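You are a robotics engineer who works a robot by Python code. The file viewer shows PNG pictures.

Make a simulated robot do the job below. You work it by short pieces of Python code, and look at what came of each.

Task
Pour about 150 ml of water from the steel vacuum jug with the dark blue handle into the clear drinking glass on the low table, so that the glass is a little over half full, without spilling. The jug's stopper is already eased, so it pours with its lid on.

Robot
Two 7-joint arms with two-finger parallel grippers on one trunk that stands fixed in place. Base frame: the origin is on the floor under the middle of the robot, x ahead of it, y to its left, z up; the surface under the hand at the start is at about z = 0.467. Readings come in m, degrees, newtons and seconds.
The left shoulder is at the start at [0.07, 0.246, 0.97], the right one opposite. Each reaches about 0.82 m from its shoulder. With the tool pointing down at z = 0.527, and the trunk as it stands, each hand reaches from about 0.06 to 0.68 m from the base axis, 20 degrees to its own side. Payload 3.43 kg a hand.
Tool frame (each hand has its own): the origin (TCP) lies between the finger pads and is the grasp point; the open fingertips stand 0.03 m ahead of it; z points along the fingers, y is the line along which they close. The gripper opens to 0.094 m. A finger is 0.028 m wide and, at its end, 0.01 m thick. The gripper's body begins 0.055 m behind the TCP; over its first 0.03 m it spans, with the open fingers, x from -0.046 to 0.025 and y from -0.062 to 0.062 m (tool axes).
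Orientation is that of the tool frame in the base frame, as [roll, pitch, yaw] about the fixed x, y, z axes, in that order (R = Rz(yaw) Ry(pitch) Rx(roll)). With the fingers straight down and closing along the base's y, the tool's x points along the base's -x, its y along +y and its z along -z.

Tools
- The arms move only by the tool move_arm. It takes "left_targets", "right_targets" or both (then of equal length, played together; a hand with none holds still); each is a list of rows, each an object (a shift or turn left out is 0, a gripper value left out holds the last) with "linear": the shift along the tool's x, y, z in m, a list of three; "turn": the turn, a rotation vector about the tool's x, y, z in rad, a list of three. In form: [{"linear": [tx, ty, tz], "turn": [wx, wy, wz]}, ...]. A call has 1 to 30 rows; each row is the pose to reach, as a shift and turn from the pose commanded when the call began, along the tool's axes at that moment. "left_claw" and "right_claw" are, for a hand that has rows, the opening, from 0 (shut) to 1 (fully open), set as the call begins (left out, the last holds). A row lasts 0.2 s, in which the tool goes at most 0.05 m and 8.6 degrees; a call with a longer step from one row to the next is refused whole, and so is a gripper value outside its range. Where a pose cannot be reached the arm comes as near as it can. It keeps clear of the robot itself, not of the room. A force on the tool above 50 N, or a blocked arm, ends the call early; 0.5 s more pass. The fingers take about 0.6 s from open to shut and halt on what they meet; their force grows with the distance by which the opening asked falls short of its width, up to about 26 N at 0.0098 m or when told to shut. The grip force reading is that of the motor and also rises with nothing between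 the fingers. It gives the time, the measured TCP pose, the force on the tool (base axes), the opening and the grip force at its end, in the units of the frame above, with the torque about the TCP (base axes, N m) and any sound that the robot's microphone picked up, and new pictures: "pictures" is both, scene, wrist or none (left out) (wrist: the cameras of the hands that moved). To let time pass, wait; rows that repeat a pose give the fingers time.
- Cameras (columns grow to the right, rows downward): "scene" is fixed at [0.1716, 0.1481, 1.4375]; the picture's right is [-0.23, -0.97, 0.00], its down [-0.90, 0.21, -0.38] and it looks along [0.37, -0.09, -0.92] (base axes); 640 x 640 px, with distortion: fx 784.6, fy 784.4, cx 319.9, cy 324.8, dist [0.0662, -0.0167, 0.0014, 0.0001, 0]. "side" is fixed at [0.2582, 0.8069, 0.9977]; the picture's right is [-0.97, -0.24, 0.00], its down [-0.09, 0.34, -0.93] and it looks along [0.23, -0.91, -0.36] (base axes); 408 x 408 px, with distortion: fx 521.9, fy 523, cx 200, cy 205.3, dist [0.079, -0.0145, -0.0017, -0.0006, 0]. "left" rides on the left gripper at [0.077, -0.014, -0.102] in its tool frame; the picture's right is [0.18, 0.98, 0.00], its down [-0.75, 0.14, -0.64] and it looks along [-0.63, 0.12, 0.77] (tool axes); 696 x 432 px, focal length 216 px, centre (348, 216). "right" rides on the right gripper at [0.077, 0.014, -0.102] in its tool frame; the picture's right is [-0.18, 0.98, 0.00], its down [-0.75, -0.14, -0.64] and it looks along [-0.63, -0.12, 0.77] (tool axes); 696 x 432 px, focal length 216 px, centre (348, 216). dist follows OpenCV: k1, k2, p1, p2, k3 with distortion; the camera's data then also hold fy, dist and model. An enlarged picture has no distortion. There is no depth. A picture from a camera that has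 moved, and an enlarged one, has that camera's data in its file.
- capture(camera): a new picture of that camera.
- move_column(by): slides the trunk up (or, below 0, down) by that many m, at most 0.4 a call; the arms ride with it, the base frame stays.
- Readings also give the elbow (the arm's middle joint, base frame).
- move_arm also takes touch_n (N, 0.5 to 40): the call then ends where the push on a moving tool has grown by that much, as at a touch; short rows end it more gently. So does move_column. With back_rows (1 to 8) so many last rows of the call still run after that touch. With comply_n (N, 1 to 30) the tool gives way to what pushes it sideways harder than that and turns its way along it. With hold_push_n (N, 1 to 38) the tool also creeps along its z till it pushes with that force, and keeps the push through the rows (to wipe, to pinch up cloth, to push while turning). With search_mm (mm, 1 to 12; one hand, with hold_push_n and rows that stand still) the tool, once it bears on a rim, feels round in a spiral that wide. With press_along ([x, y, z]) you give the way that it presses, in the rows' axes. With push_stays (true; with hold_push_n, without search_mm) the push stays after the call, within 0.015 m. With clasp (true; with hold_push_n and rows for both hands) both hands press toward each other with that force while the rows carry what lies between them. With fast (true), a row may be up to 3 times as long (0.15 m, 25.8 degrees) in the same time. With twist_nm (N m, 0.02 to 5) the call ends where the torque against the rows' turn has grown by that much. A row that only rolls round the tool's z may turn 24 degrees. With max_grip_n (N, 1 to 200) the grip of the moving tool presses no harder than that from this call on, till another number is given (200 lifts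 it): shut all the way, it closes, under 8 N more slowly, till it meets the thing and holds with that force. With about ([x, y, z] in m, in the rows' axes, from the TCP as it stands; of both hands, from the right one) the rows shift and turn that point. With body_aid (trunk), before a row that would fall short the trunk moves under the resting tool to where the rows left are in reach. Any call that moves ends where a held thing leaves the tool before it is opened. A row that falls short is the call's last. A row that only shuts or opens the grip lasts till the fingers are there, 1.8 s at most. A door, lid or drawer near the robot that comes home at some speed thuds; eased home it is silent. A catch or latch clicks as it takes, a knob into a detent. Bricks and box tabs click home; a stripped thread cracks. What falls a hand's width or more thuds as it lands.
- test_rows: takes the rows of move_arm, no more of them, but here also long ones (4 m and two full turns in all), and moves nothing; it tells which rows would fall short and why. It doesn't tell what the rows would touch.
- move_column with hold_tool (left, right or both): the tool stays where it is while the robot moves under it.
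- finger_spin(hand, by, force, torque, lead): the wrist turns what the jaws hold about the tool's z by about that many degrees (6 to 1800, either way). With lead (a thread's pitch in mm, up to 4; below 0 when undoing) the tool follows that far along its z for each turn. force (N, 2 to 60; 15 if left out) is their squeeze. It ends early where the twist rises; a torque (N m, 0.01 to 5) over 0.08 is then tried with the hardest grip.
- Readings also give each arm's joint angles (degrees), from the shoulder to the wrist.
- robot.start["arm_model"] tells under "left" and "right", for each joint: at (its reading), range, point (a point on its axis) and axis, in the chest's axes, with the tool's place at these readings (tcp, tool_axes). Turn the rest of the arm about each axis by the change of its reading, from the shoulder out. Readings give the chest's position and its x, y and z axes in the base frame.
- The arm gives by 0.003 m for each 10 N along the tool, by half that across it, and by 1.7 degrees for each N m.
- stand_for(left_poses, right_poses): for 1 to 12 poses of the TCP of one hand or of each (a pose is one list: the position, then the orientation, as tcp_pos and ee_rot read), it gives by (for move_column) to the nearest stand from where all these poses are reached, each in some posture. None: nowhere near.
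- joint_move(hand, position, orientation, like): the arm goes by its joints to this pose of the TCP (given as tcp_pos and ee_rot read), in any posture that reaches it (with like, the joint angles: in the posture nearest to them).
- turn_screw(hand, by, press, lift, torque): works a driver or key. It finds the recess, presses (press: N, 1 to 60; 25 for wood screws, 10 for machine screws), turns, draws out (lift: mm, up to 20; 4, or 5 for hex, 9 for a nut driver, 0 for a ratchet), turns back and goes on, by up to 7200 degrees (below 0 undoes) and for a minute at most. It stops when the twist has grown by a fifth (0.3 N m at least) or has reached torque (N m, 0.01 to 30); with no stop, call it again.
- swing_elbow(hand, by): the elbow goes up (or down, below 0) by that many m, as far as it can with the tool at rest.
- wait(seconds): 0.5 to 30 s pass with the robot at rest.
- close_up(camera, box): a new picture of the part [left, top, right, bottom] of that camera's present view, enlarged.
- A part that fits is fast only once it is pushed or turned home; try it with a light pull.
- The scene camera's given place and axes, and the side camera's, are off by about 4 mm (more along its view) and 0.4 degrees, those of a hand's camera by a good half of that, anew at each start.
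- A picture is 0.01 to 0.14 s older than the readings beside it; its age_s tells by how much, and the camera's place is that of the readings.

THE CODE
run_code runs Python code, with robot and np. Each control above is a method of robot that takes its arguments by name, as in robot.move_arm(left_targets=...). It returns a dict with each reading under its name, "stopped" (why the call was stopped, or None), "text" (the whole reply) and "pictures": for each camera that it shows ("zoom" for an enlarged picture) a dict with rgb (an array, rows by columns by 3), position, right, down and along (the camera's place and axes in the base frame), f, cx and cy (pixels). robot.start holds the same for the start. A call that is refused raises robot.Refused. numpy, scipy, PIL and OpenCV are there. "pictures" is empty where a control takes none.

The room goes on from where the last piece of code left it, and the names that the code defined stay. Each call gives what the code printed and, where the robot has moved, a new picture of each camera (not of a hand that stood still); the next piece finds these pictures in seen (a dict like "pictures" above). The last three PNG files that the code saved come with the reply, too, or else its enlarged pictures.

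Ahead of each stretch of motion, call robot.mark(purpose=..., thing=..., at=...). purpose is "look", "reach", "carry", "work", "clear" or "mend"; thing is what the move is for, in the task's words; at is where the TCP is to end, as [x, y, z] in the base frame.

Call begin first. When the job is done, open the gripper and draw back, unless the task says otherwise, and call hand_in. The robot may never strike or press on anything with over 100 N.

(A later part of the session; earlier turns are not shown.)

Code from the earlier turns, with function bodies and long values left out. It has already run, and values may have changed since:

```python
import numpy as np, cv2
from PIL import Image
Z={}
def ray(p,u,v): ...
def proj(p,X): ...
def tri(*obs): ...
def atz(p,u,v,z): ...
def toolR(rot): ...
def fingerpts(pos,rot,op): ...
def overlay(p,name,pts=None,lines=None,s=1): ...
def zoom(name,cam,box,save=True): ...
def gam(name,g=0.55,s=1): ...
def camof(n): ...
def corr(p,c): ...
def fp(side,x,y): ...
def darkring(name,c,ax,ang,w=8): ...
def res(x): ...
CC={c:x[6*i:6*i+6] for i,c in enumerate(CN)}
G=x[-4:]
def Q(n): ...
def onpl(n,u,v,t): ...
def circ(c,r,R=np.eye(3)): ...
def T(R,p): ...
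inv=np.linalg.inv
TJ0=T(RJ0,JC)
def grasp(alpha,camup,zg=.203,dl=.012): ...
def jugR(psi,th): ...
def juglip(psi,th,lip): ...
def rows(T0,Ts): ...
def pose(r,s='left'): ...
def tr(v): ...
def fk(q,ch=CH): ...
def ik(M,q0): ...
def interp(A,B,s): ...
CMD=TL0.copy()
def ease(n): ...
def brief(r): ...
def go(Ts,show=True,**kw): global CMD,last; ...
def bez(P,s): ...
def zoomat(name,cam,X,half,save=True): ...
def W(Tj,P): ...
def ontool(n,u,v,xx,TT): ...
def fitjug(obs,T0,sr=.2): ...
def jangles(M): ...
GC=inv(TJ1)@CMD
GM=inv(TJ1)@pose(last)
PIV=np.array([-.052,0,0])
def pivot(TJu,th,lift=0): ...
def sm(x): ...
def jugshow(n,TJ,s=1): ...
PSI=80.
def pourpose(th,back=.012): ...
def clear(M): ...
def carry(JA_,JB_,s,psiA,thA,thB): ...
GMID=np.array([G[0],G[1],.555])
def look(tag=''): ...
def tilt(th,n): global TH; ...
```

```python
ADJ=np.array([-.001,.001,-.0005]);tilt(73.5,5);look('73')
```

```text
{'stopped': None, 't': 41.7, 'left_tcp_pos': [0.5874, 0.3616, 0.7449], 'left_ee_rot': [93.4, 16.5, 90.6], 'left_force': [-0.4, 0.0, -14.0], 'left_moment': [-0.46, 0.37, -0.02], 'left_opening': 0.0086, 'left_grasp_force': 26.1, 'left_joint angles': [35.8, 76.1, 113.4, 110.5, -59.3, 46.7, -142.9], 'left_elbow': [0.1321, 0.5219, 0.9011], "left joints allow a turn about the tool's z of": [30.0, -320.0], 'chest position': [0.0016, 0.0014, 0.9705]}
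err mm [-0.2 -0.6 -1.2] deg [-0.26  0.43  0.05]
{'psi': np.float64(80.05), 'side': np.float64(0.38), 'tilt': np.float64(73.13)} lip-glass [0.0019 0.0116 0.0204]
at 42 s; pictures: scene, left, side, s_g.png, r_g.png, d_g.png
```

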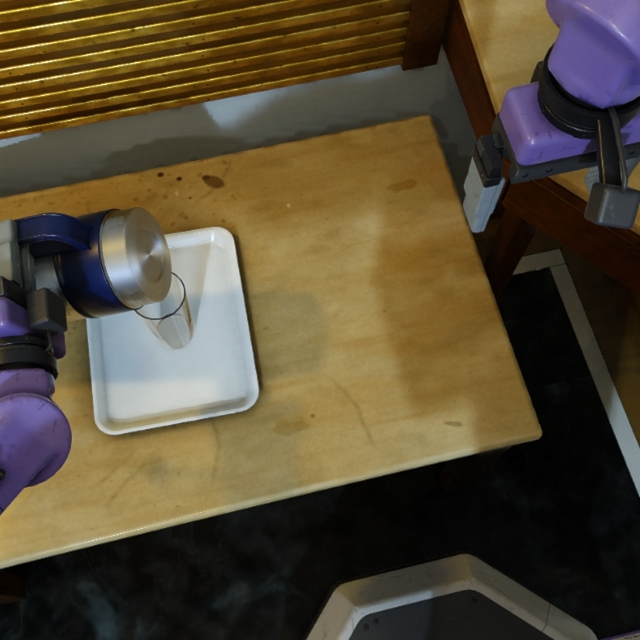

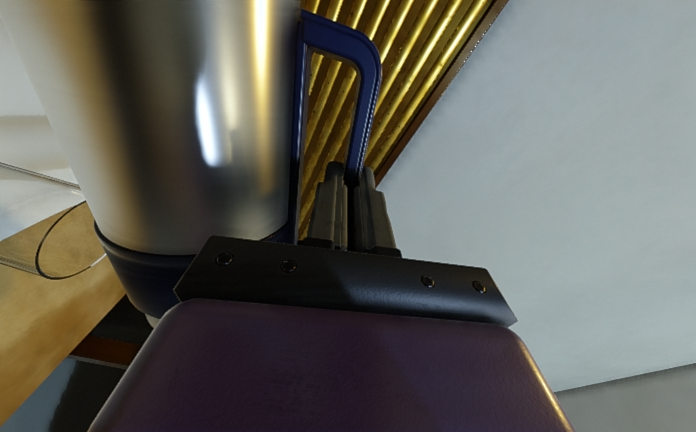

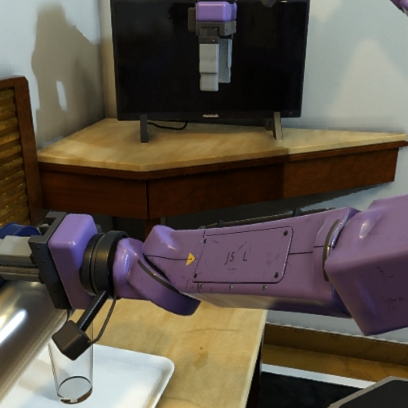

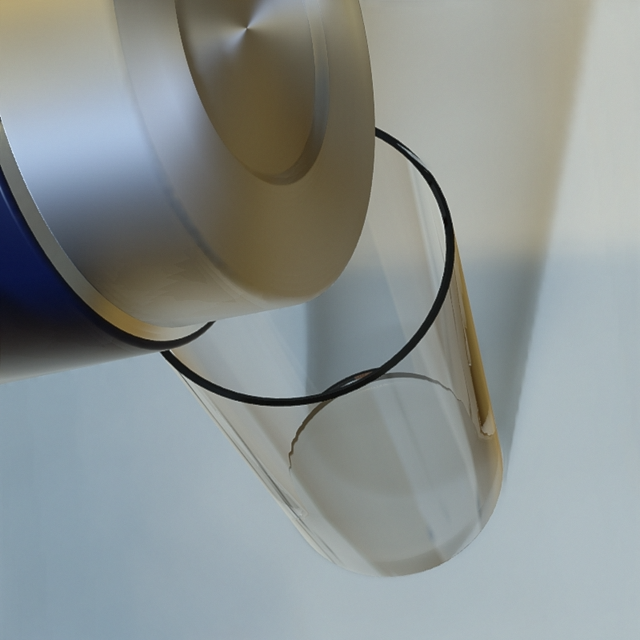

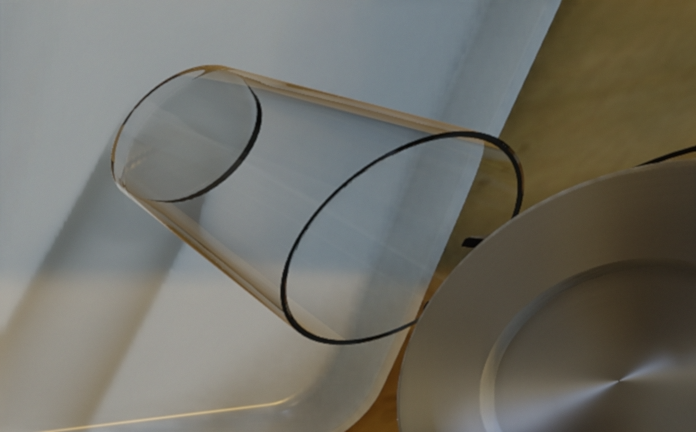

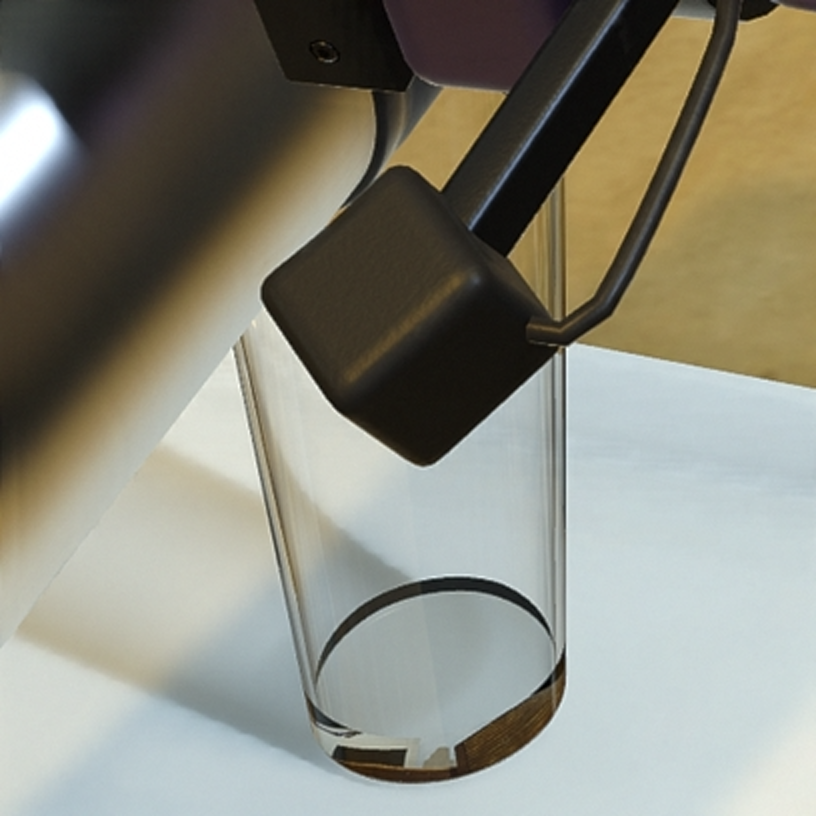

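```python
tilt(76.5,5);look('76')
```

```text
{'stopped': None, 't': 43.2, 'left_tcp_pos': [0.5855, 0.3559, 0.7517], 'left_ee_rot': [92.7, 13.5, 90.4], 'left_force': [0.3, -0.2, -13.1], 'left_moment': [-0.59, 0.37, -0.02], 'left_opening': 0.0086, 'left_grasp_force': 25.8, 'left_joint angles': [36.5, 76.0, 112.9, 111.7, -58.8, 48.1, -147.4], 'left_elbow': [0.137, 0.5217, 0.8992], "left joints allow a turn about the tool's z of": [20.0, -330.0], 'chest position': [0.0015, 0.0013, 0.9705]}
err mm [-0.8  0.7  0.5] deg [-0.21  0.3   0.05]
{'psi': np.float64(80.05), 'side': np.float64(0.26), 'tilt': np.float64(76.21)} lip-glass [0.0015 0.013  0.0219]
at 45 s; pictures: scene, left, side, s_g.png, r_g.png, d_g.png
```

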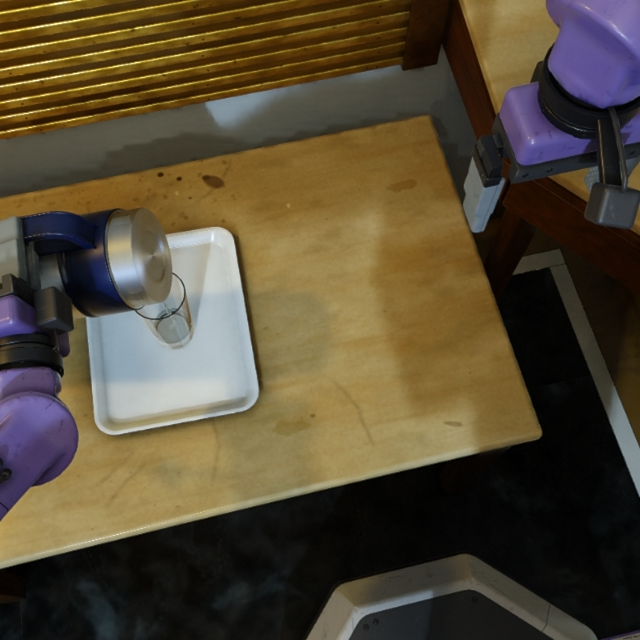

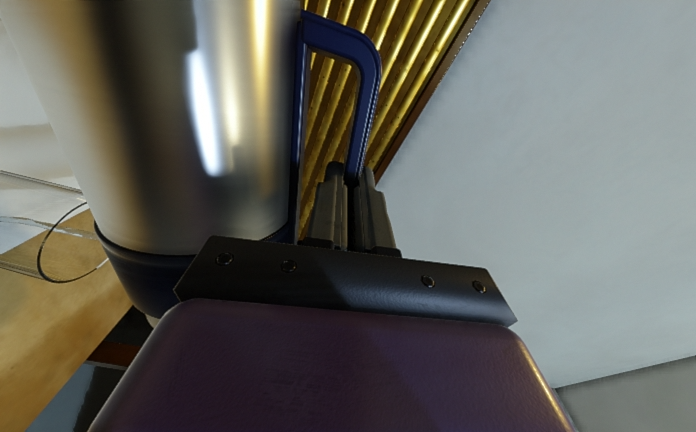

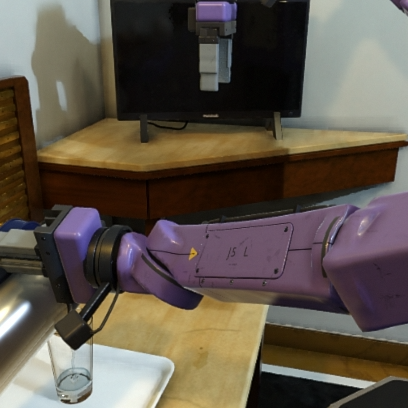

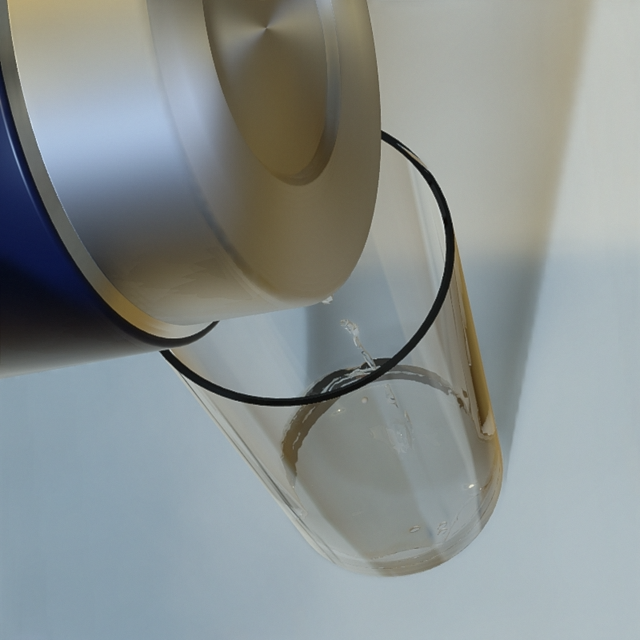

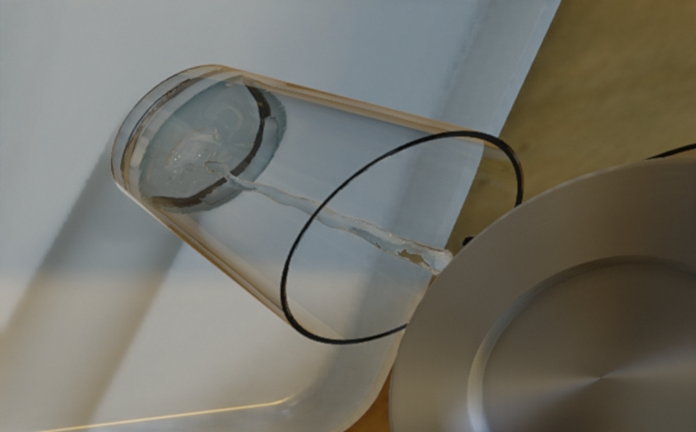

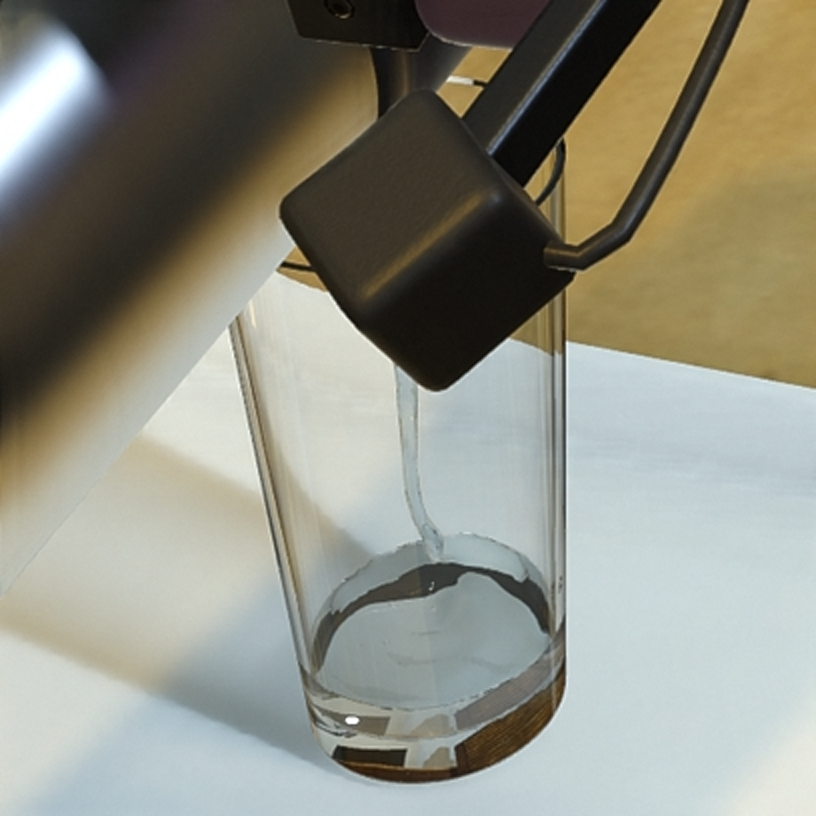

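```python
def rin(z): return .0237+.0676*(z-.481)
def vol(z): return (rin(z)**3-.0237**3)/.06455*1e6
def lev(v): return .481+((.0237**3+v*1e-6*.06455)**(1/3)-.0237)/.0676
def levelpic(n,vs=(50,75,100,125,150),out=None):
    L=[]
    for v in vs:
        z=lev(v);t=np.radians(np.linspace(95,125,8));L.append(np.c_[G[0]+rin(z)*np.cos(t),G[1]+rin(z)*np.sin(t),z+0*t])
    overlay(Q(n),out or n,lines=L,s=2)
BOXD=[15,298,125,408]
r=robot.close_up(camera='side',box=BOXD);Z['d_1']=r['pictures']['zoom'];print(r['text'][:200],r.get('taken'))
levelpic('d_1')
```

```text
3.75 times; it has an f, cx and cy of its own None
at 47 s; pictures: d_1.png
```

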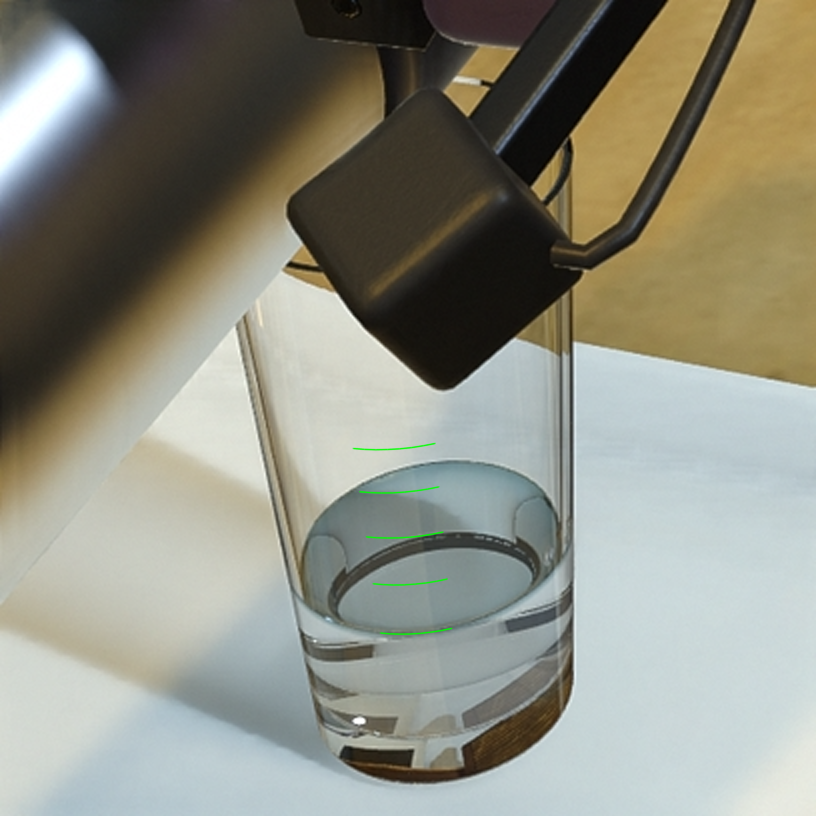

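```python
import time
tilt(77.8,4)
SER=[]
for i in range(8):
    t0=time.time();r=robot.close_up(camera='side',box=BOXD);SER.append(r['pictures']['zoom'])
print(r.keys(),time.time()-t0)
Image.fromarray(np.vstack([np.hstack([p['rgb'][100:,90:310] for p in SER[k:k+4]]) for k in(0,4)])).save('ser.png')
Z['d_2']=SER[-1];levelpic('d_2')
```

```text
{'stopped': None, 't': 48.2, 'left_tcp_pos': [0.5854, 0.3522, 0.7527], 'left_ee_rot': [92.4, 12.0, 90.2], 'left_force': [-0.5, -0.2, -12.9], 'left_moment': [-0.54, 0.37, 0.02], 'left_opening': 0.0086, 'left_grasp_force': 25.9, 'left_joint angles': [36.9, 75.9, 112.7, 112.1, -58.8, 48.7, -149.4], 'left_elbow': [0.1374, 0.5199, 0.9004], "left joints allow a turn about the tool's z of": [20.0, -330.0], 'chest position': [0.0014, 0.0013, 0.9705]}
err mm [-0.4  0.1 -0.7] deg [ 0.01  0.24 -0.08]
dict_keys(['stopped', 'text', '3.75 times; it has an f, cx and cy of its own', 'pictures']) 1.4048864841461182
at 51 s; pictures: scene, left, side, ser.png, d_2.png
```

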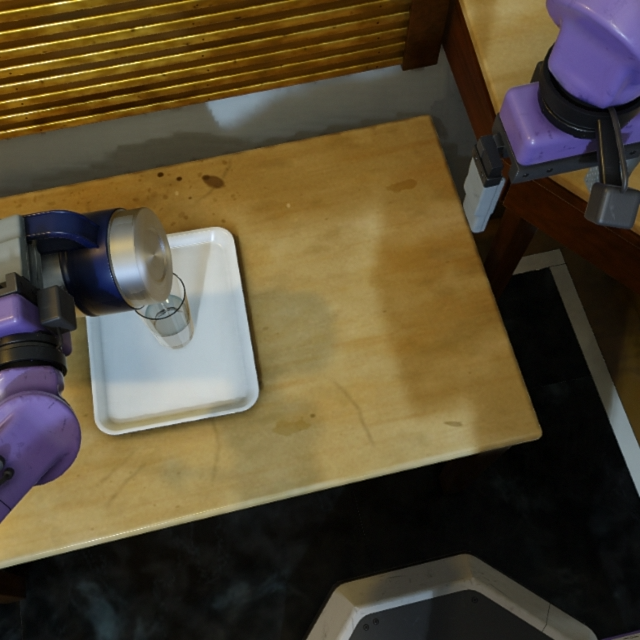

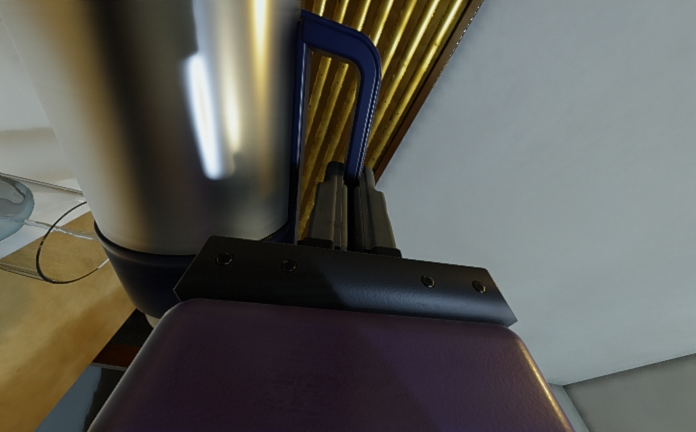

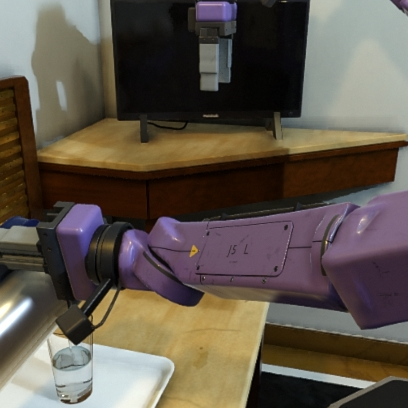

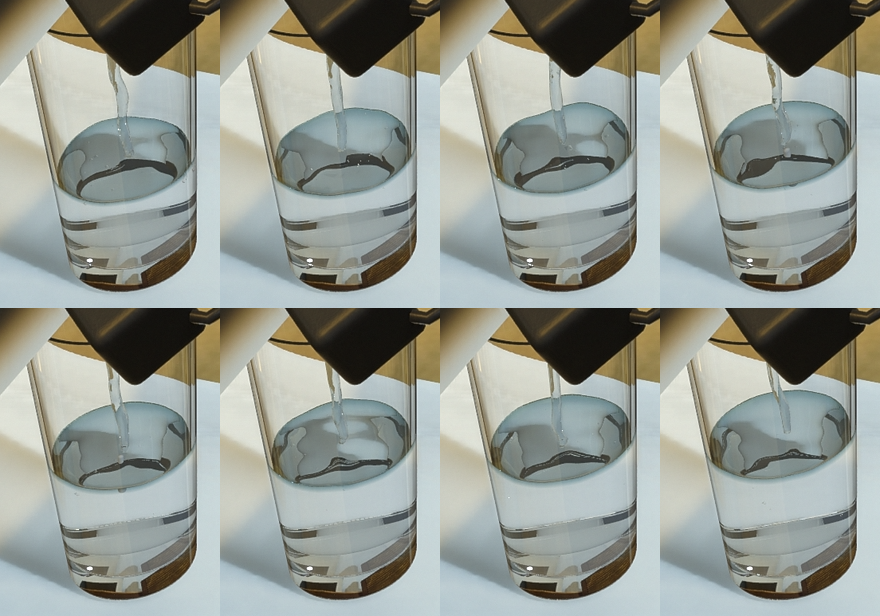

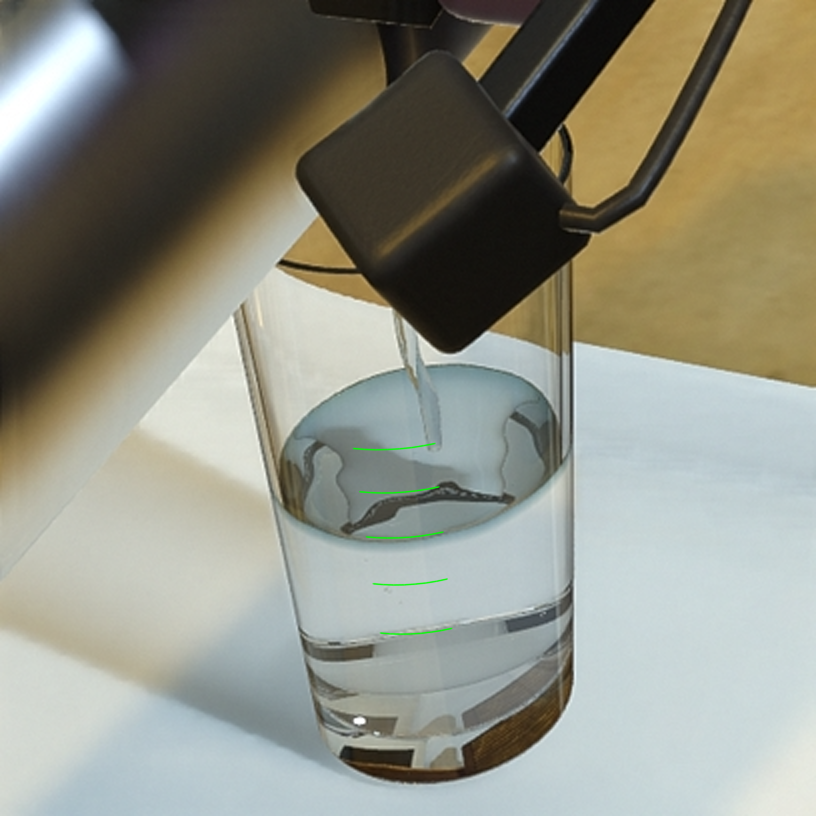

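```python
def est(p):
    q=corr(p,CC['side']);gi=cv2.GaussianBlur(p['rgb'][:,:,0].astype(np.float32),(0,0),.7)
    t=np.radians(np.linspace(88,112,12));vs=np.arange(58,215,1.);z=lev(vs)
    P=np.stack([G[0]+rin(z)[:,None]*np.cos(t),G[1]+rin(z)[:,None]*np.sin(t),z[:,None]+0*t],-1).reshape(-1,3)
    uv=(proj(q,P)-.5).astype(np.float32).reshape(len(vs),-1,2)
    b=np.median(cv2.remap(gi,uv[...,0],uv[...,1],cv2.INTER_LINEAR),1)
    k=np.nonzero(b<.8*np.median(b[:5]))[0]
    return vs[k[0]]+1 if len(k) else np.nan
print([est(p) for p in SER])
p=robot.close_up(camera='side',box=BOXD)['pictures']['zoom'];Z['d_3']=p;v=est(p);print(v)
overlay(Q('d_3'),'d_3',lines=[circ([G[0],G[1],lev(v)],rin(lev(v)))],s=2)
```

```text
[np.float64(64.0), np.float64(71.0), np.float64(73.0), np.float64(78.0), np.float64(85.0), np.float64(87.0), np.float64(92.0), np.float64(96.0)]
112.0
at 52 s; pictures: d_3.png
```

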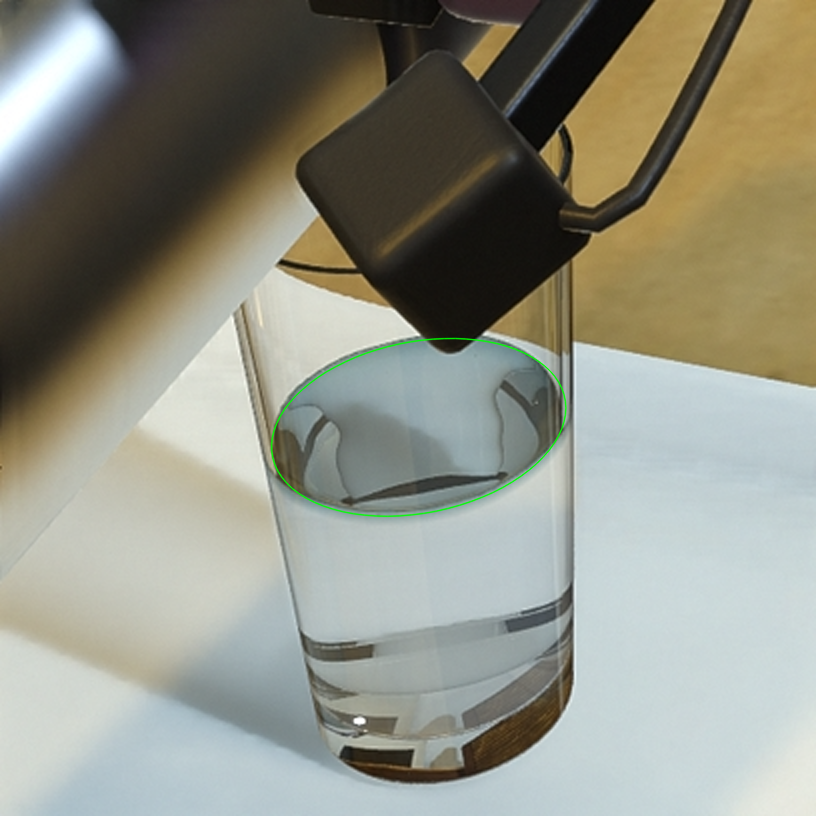

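```python
tilt(78.7,3)
vs=[]
for i in range(16):
    p=robot.close_up(camera='side',box=BOXD)['pictures']['zoom'];vs.append(est(p))
    if not vs[-1]<142 or (i>4 and vs[-1]==vs[-2]==vs[-3]):break
print(vs)
if not vs[-1]<140:
    robot.mark(purpose='work',thing='end the pour: tip the steel vacuum jug back',at=(tr(ADJ)@pourpose(38)@GC)[:3,3].tolist())
    tilt(38,16)
p=robot.close_up(camera='side',box=BOXD)['pictures']['zoom'];Z['d_4']=p;levelpic('d_4')
zoomat('r_g','right',GMID+[0,0,.015],36);overlay(Q('r_g'),'r_g',lines=[circ([G[0],G[1],lev(150)],rin(lev(150))),circ(G[:3],G[3])])
zoomat('s_g','scene',GMID-[0,0,.05],110)
```

```text
{'stopped': None, 't': 52.7, 'left_tcp_pos': [0.5856, 0.3493, 0.7568], 'left_ee_rot': [92.2, 11.2, 90.5], 'left_force': [0.8, 0.0, -12.3], 'left_moment': [-0.59, 0.36, -0.02], 'left_opening': 0.0085, 'left_grasp_force': 26.4, 'left_joint angles': [37.1, 75.8, 112.5, 112.4, -58.7, 49.3, -150.8], 'left_elbow': [0.1358, 0.5203, 0.8985], "left joints allow a turn about the tool's z of": [20.0, -330.0], 'chest position': [0.0014, 0.0012, 0.9705]}
err mm [ 0.2 -0.6  2. ] deg [-0.08  0.21  0.27]
[np.float64(113.0), np.float64(116.0), np.float64(120.0), np.float64(126.0), np.float64(130.0), np.float64(131.0), np.float64(138.0), np.float64(141.0), np.float64(144.0)]
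{'stopped': None, 't': 58.8, 'left_tcp_pos': [0.599, 0.4223, 0.7249], 'left_ee_rot': [102.9, 50.7, 96.2], 'left_force': [-0.3, -0.5, -11.9], 'left_moment': [0.2, 0.2, 0.0], 'left_opening': 0.0085, 'left_grasp_force': 26.0, 'left_joint angles': [36.9, 79.2, 112.6, 101.3, -65.1, 31.3, -89.1], 'left_elbow': [0.1277, 0.5229, 0.9116], "left joints allow a turn about the tool's z of": [80.0, -270.0], 'chest position': [0.0014, 0.0013, 0.9705]}
err mm [1.3 2.3 0.6] deg [ 0.17  0.25 -0.07]
at 59 s; pictures: scene, left, side, d_4.png, r_g.png, s_g.png
```

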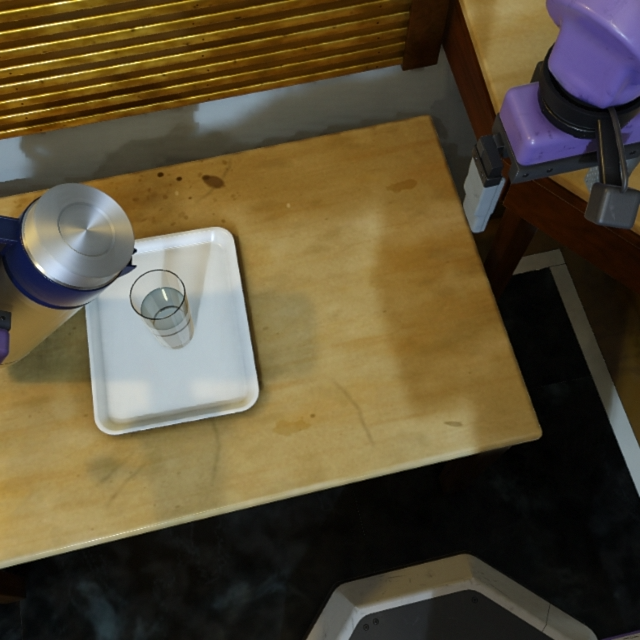

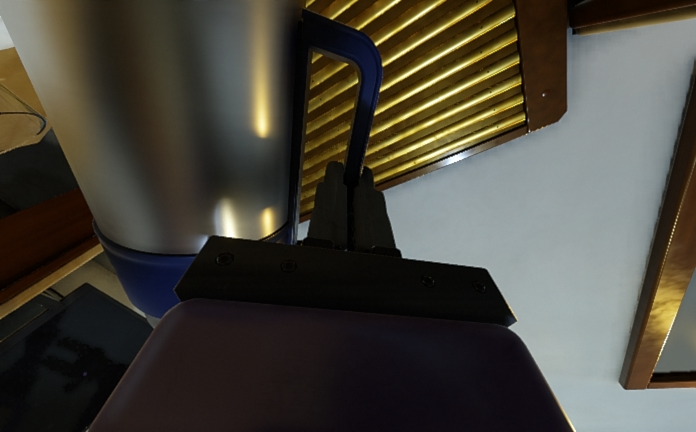

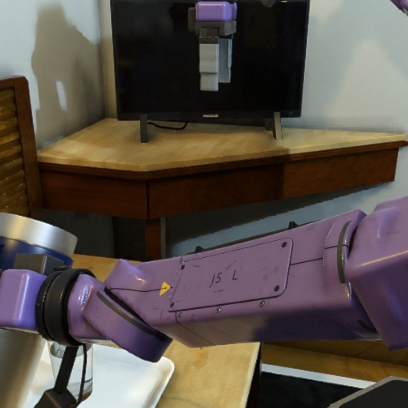

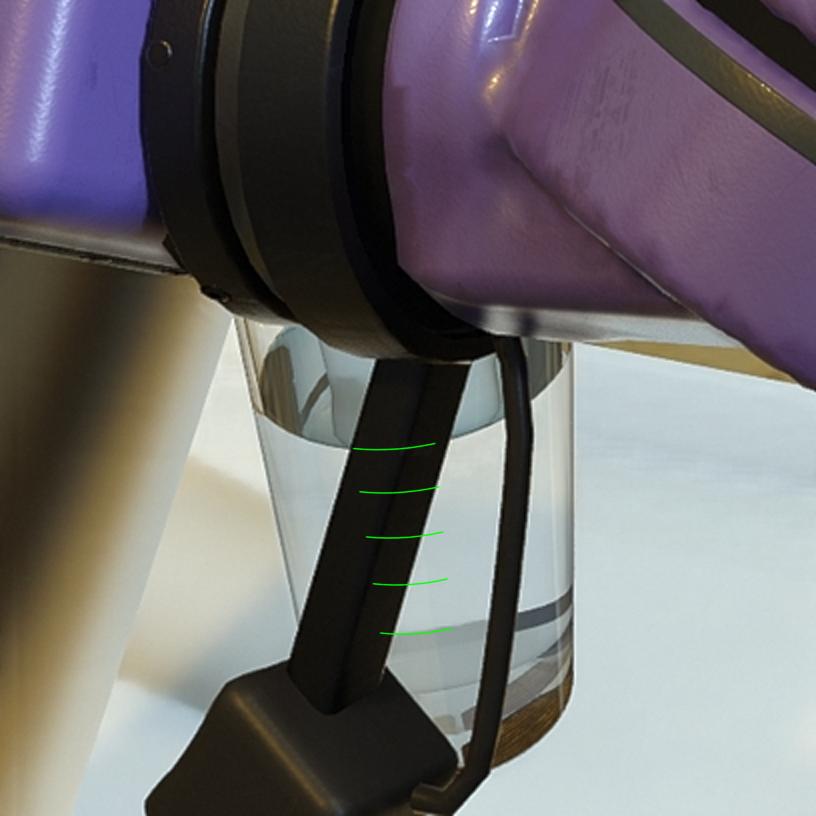

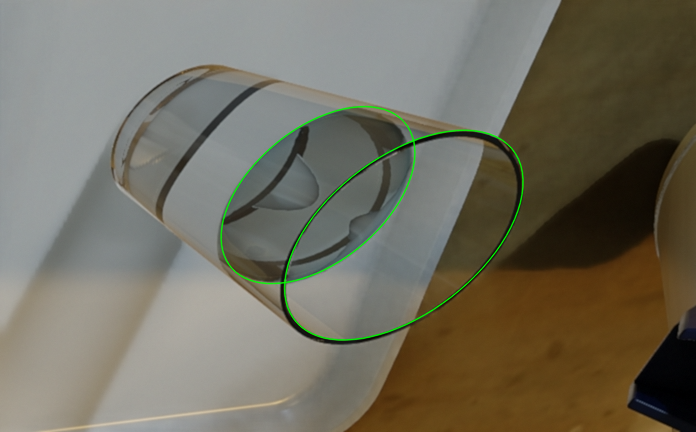

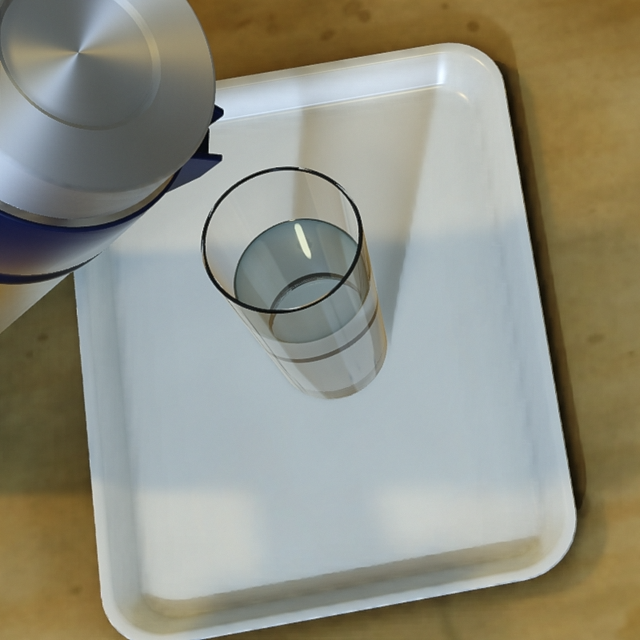

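```python
JA_=pivot(TJ0,20,.012);JB_=tr(ADJ)@pourpose(38)
def carry2(s):
    a,b=JA_[:3,3],JB_[:3,3]
    p=bez([a,a+[.01,.15,.2],b+[-.03,-.015,.21],b],s)
    return T(jugR(33.9+(PSI-33.9)*sm(s/.9),20+(38-20)*sm(s)),p)
Js=[carry2(1-s) for s in ease(28)]
c=np.min([clear(M) for M in Js],0);print(c)
path=[M@GC for M in Js];tt=robot.test_rows(left_targets=rows(CMD,path))['text'];print(tt)
assert 'every row' in tt and c[0]>.035 and c[1]>.025
robot.mark(purpose='carry',thing='the steel vacuum jug',at=(TJ0@GC)[:3,3].tolist())
r=go(path)
TJ=pose(r)@inv(GM);print(jangles(TJ),W(TJ,PIV))
zoomat('s_a','scene',W(TJ,[.01,0,.2])[0],110);zoomat('d_a','side',W(TJ,[0,0,.15])[0],115)
jugshow('s_a',TJ);jugshow('d_a',TJ,2)
```

```text
[0.0464 0.0441 0.0108]
every row is in reach
{'stopped': None, 't': 65.1, 'left_tcp_pos': [0.4484, 0.054, 0.7101], 'left_ee_rot': [115.2, 67.3, 60.8], 'left_force': [-0.1, 0.6, -11.9], 'left_moment': [0.56, -0.36, 0.0], 'left_opening': 0.0085, 'left_grasp_force': 25.8, 'left_joint angles': [45.4, 60.8, 93.9, 123.0, -67.9, 18.2, -87.1], 'left_elbow': [0.1928, 0.483, 0.8552], "left joints allow a turn about the tool's z of": [90.0, -360.0], 'chest position': [0.0017, 0.0, 0.9701]}
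err mm [-1.   0.9  1.4] deg [ 0.32 -0.31 -0.09]
{'psi': np.float64(33.81), 'side': np.float64(0.09), 'tilt': np.float64(20.4)} [[0.406  0.0004 0.4798]]
at 65 s; pictures: scene, left, side, s_a.png, d_a.png
```

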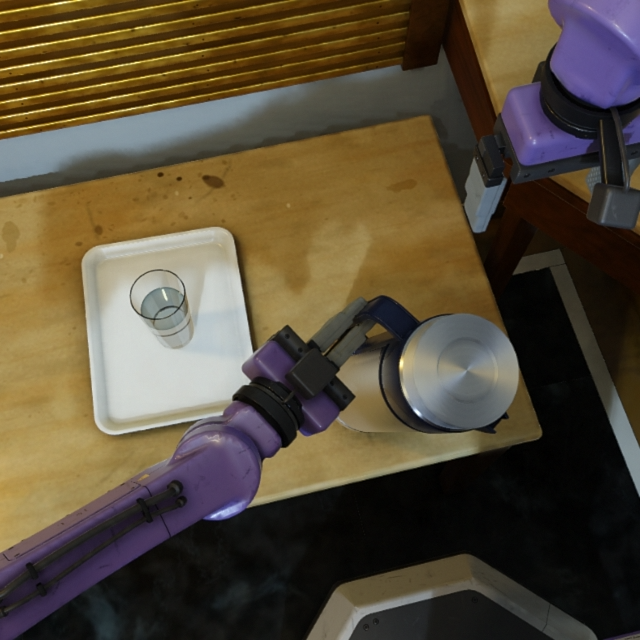

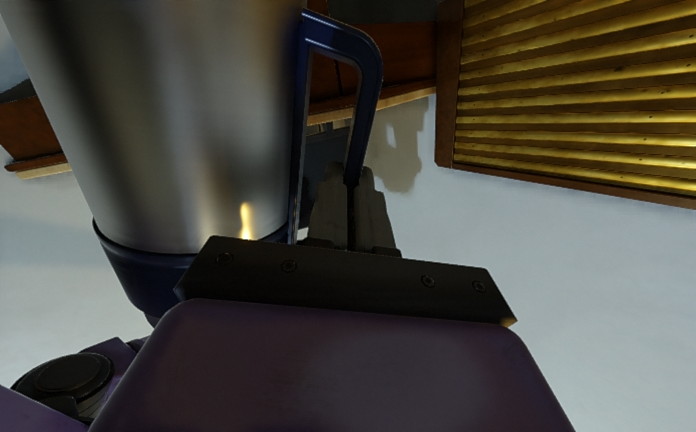

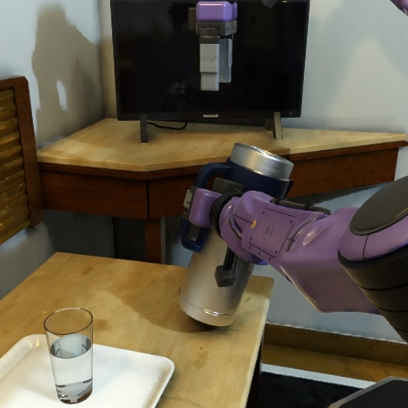

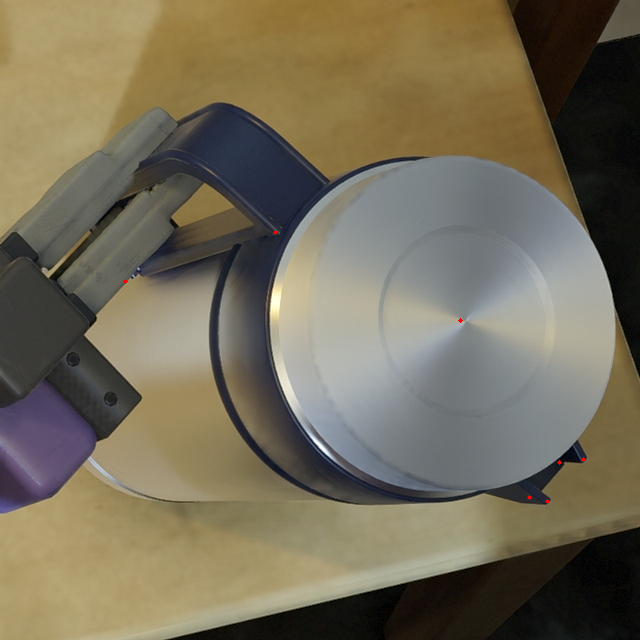

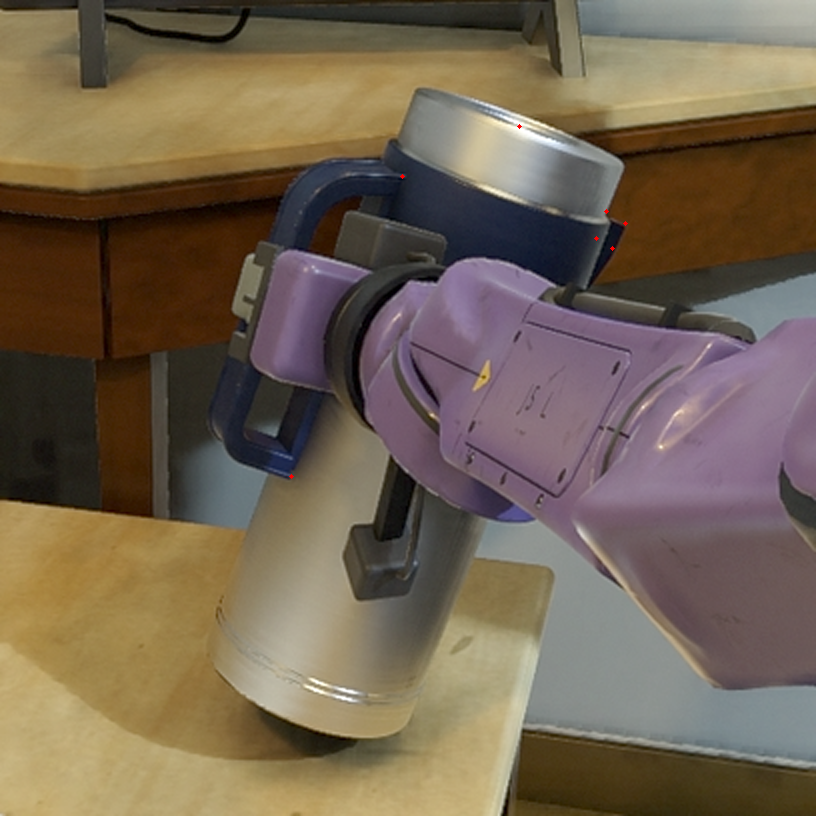

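```python
n=18;t=np.arange(1,n+1)/n
path=[pivot(TJ0,20*(1-sm((s-.22)/.78)),.012-.0125*sm(s/.36))@GC for s in t]
print(robot.test_rows(left_targets=rows(CMD,path))['text'])
r=go(path)
zoomat('s_a','scene',W(TJ0,[.01,0,.2])[0],110);zoomat('d_a','side',W(TJ0,[0,0,.15])[0],115)
jugshow('s_a',TJ0);jugshow('d_a',TJ0,2)
```

```text
every row is in reach
{'stopped': None, 't': 69.1, 'left_tcp_pos': [0.5103, 0.0948, 0.6623], 'left_ee_rot': [-179.6, 79.9, 124.2], 'left_force': [0.5, -1.0, -9.4], 'left_moment': [0.52, -0.55, 0.05], 'left_opening': 0.0085, 'left_grasp_force': 25.7, 'left_joint angles': [58.1, 56.7, 81.1, 103.6, -125.3, 21.9, -4.3], 'left_elbow': [0.2238, 0.4719, 0.8682], "left joints allow a turn about the tool's z of": [200.0, -190.0], 'chest position': [0.0017, 0.0, 0.9703]}
err mm [-0.9  0.1  3. ] deg [ 0.04  0.11 -0.09]
at 69 s; pictures: scene, left, side, s_a.png, d_a.png
```

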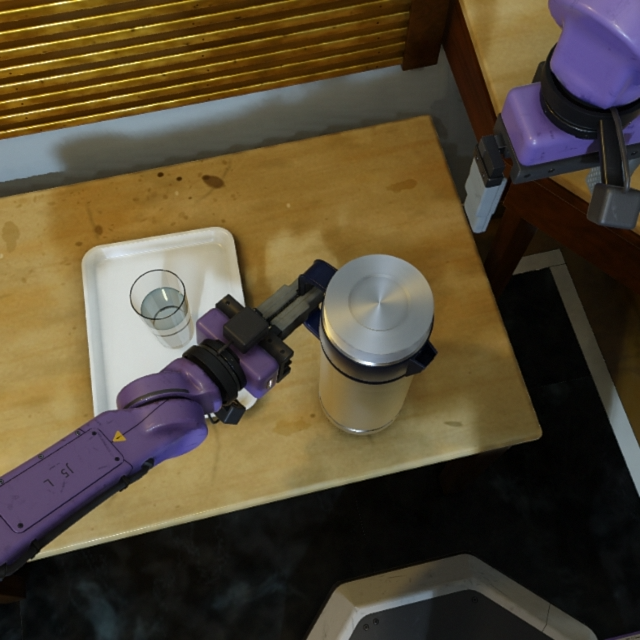

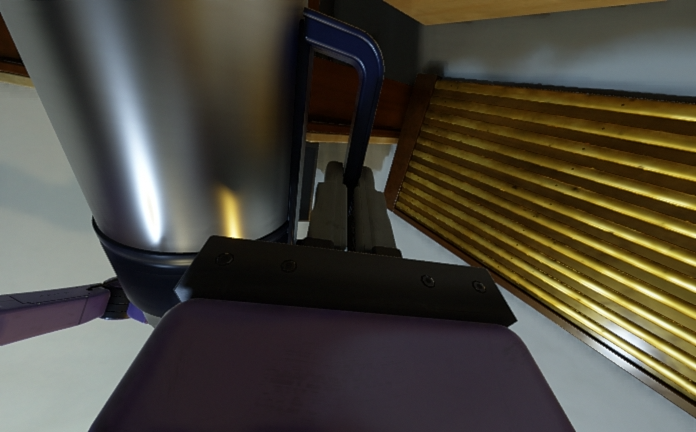

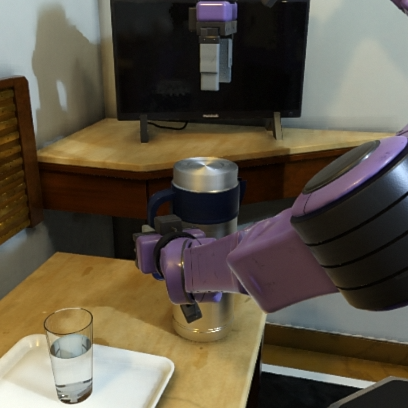

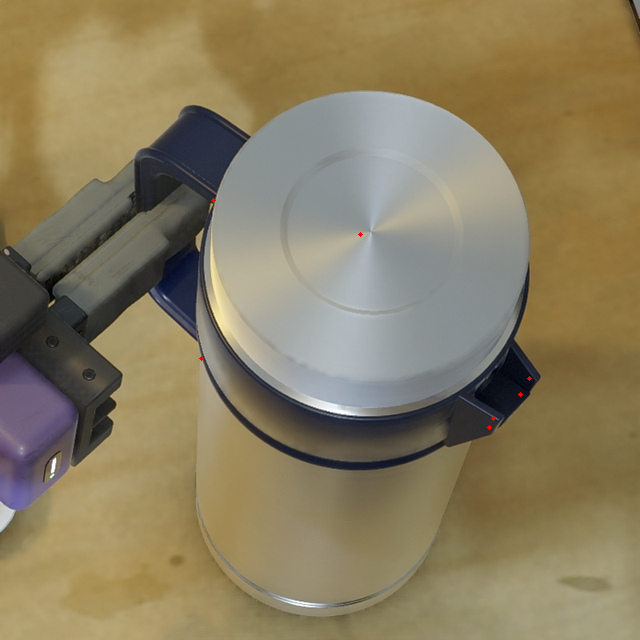

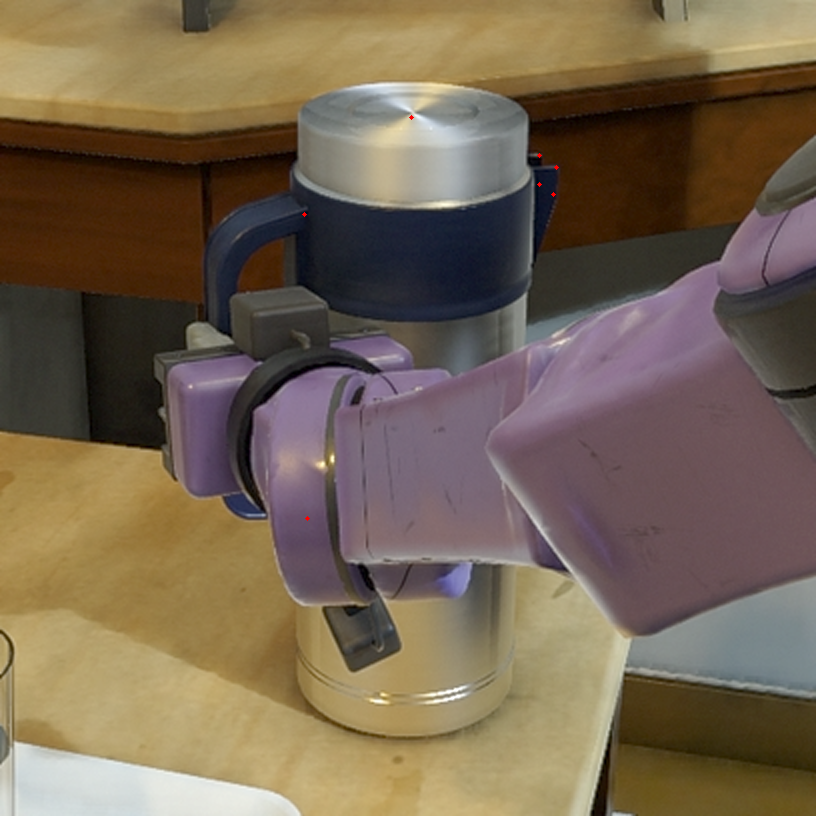

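```python
A=CMD.copy();B=tr([0,.0005,-.003])@CMD
r=go([interp(A,B,s) for s in ease(4)])
```

```text
{'stopped': None, 't': 70.1, 'left_tcp_pos': [0.5099, 0.0965, 0.6603], 'left_ee_rot': [-178.4, 80.1, 125.6], 'left_force': [2.0, 1.3, -5.9], 'left_moment': [0.39, -0.47, 0.07], 'left_opening': 0.0084, 'left_grasp_force': 26.3, 'left_joint angles': [57.9, 56.7, 80.9, 103.4, -125.4, 22.6, -4.4], 'left_elbow': [0.2216, 0.473, 0.868], "left joints allow a turn about the tool's z of": [200.0, -190.0], 'chest position': [0.0015, 0.0001, 0.9704]}
err mm [-1.3  1.3  4. ] deg [-0.24  0.17  0.12]
at 70 s; pictures: scene, side
```

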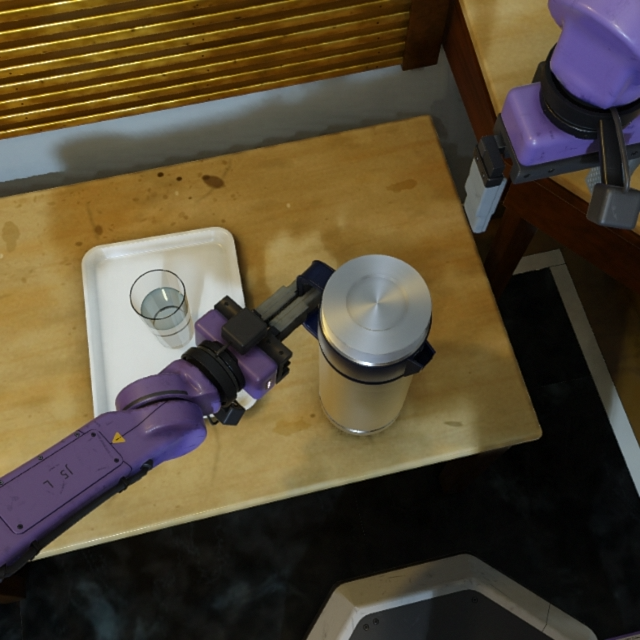

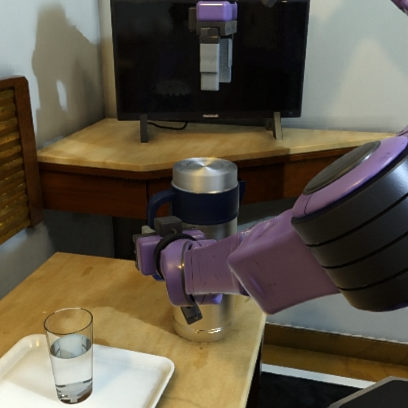

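```python
A=CMD.copy();B=A@tr([0,0,-.06]);C=tr([0,0,.075])@A@tr([0,0,-.11])
print(robot.test_rows(left_targets=rows(CMD,[B,C]))['text'])
robot.mark(purpose='clear',thing='the steel vacuum jug',at=C[:3,3].tolist())
r=go([A,A,A]+[interp(A,B,s) for s in ease(6)],left_claw=.025/.094)
if not r['stopped']:
    path=[T(B[:3,:3],bez([B[:3,3],B[:3,3]-.035*B[:3,2],C[:3,3]],s)) for s in ease(7)]
    r=go(path,left_claw=1)
p=robot.close_up(camera='side',box=BOXD)['pictures']['zoom'];Z['d_5']=p;v=est(p);print(v,vol(G[2]))
overlay(Q('d_5'),'d_5',lines=[circ([G[0],G[1],lev(v)],rin(lev(v))),circ(G[:3],G[3])],s=2)
zoomat('s_a','scene',W(TJ0,[.01,0,.2])[0],110);jugshow('s_a',TJ0)
zoom('s_t','scene',[0,170,330,500])
```

```text
every row is in reach
{'stopped': None, 't': 73.7, 'left_tcp_pos': [0.4765, 0.1459, 0.6674], 'left_ee_rot': [179.8, 80.0, 123.8], 'left_force': [-0.2, -0.3, -0.3], 'left_moment': [0.03, -0.01, -0.01], 'left_opening': 0.0253, 'left_grasp_force': 0.0, 'left_joint angles': [61.8, 67.1, 74.6, 110.0, -132.3, 27.2, -1.0], 'left_elbow': [0.1858, 0.5024, 0.9009], "left joints allow a turn about the tool's z of": [200.0, -190.0], 'chest position': [-0.0003, 0.001, 0.9707]}
err mm [-1.8  1.7  0.7] deg [ 0.02 -0.03  0.1 ]
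{'stopped': None, 't': 75.4, 'left_tcp_pos': [0.4514, 0.1859, 0.7526], 'left_ee_rot': [180.0, 79.7, 123.9], 'left_force': [0.0, -0.2, -0.1], 'left_moment': [-0.02, -0.03, 0.01], 'left_opening': 0.0941, 'left_grasp_force': 0.0, 'left_joint angles': [78.5, 84.2, 67.0, 124.4, -149.3, 22.5, 22.5], 'left_elbow': [0.1221, 0.532, 0.9483], "left joints allow a turn about the tool's z of": [200.0, -190.0], 'chest position': [-0.0003, 0.001, 0.9707]}
err mm [0.6 0.8 2.2] deg [0.25 0.17 0.  ]
151.0 263.73192312790263
at 75 s; pictures: scene, left, side, d_5.png, s_a.png, s_t.png
```

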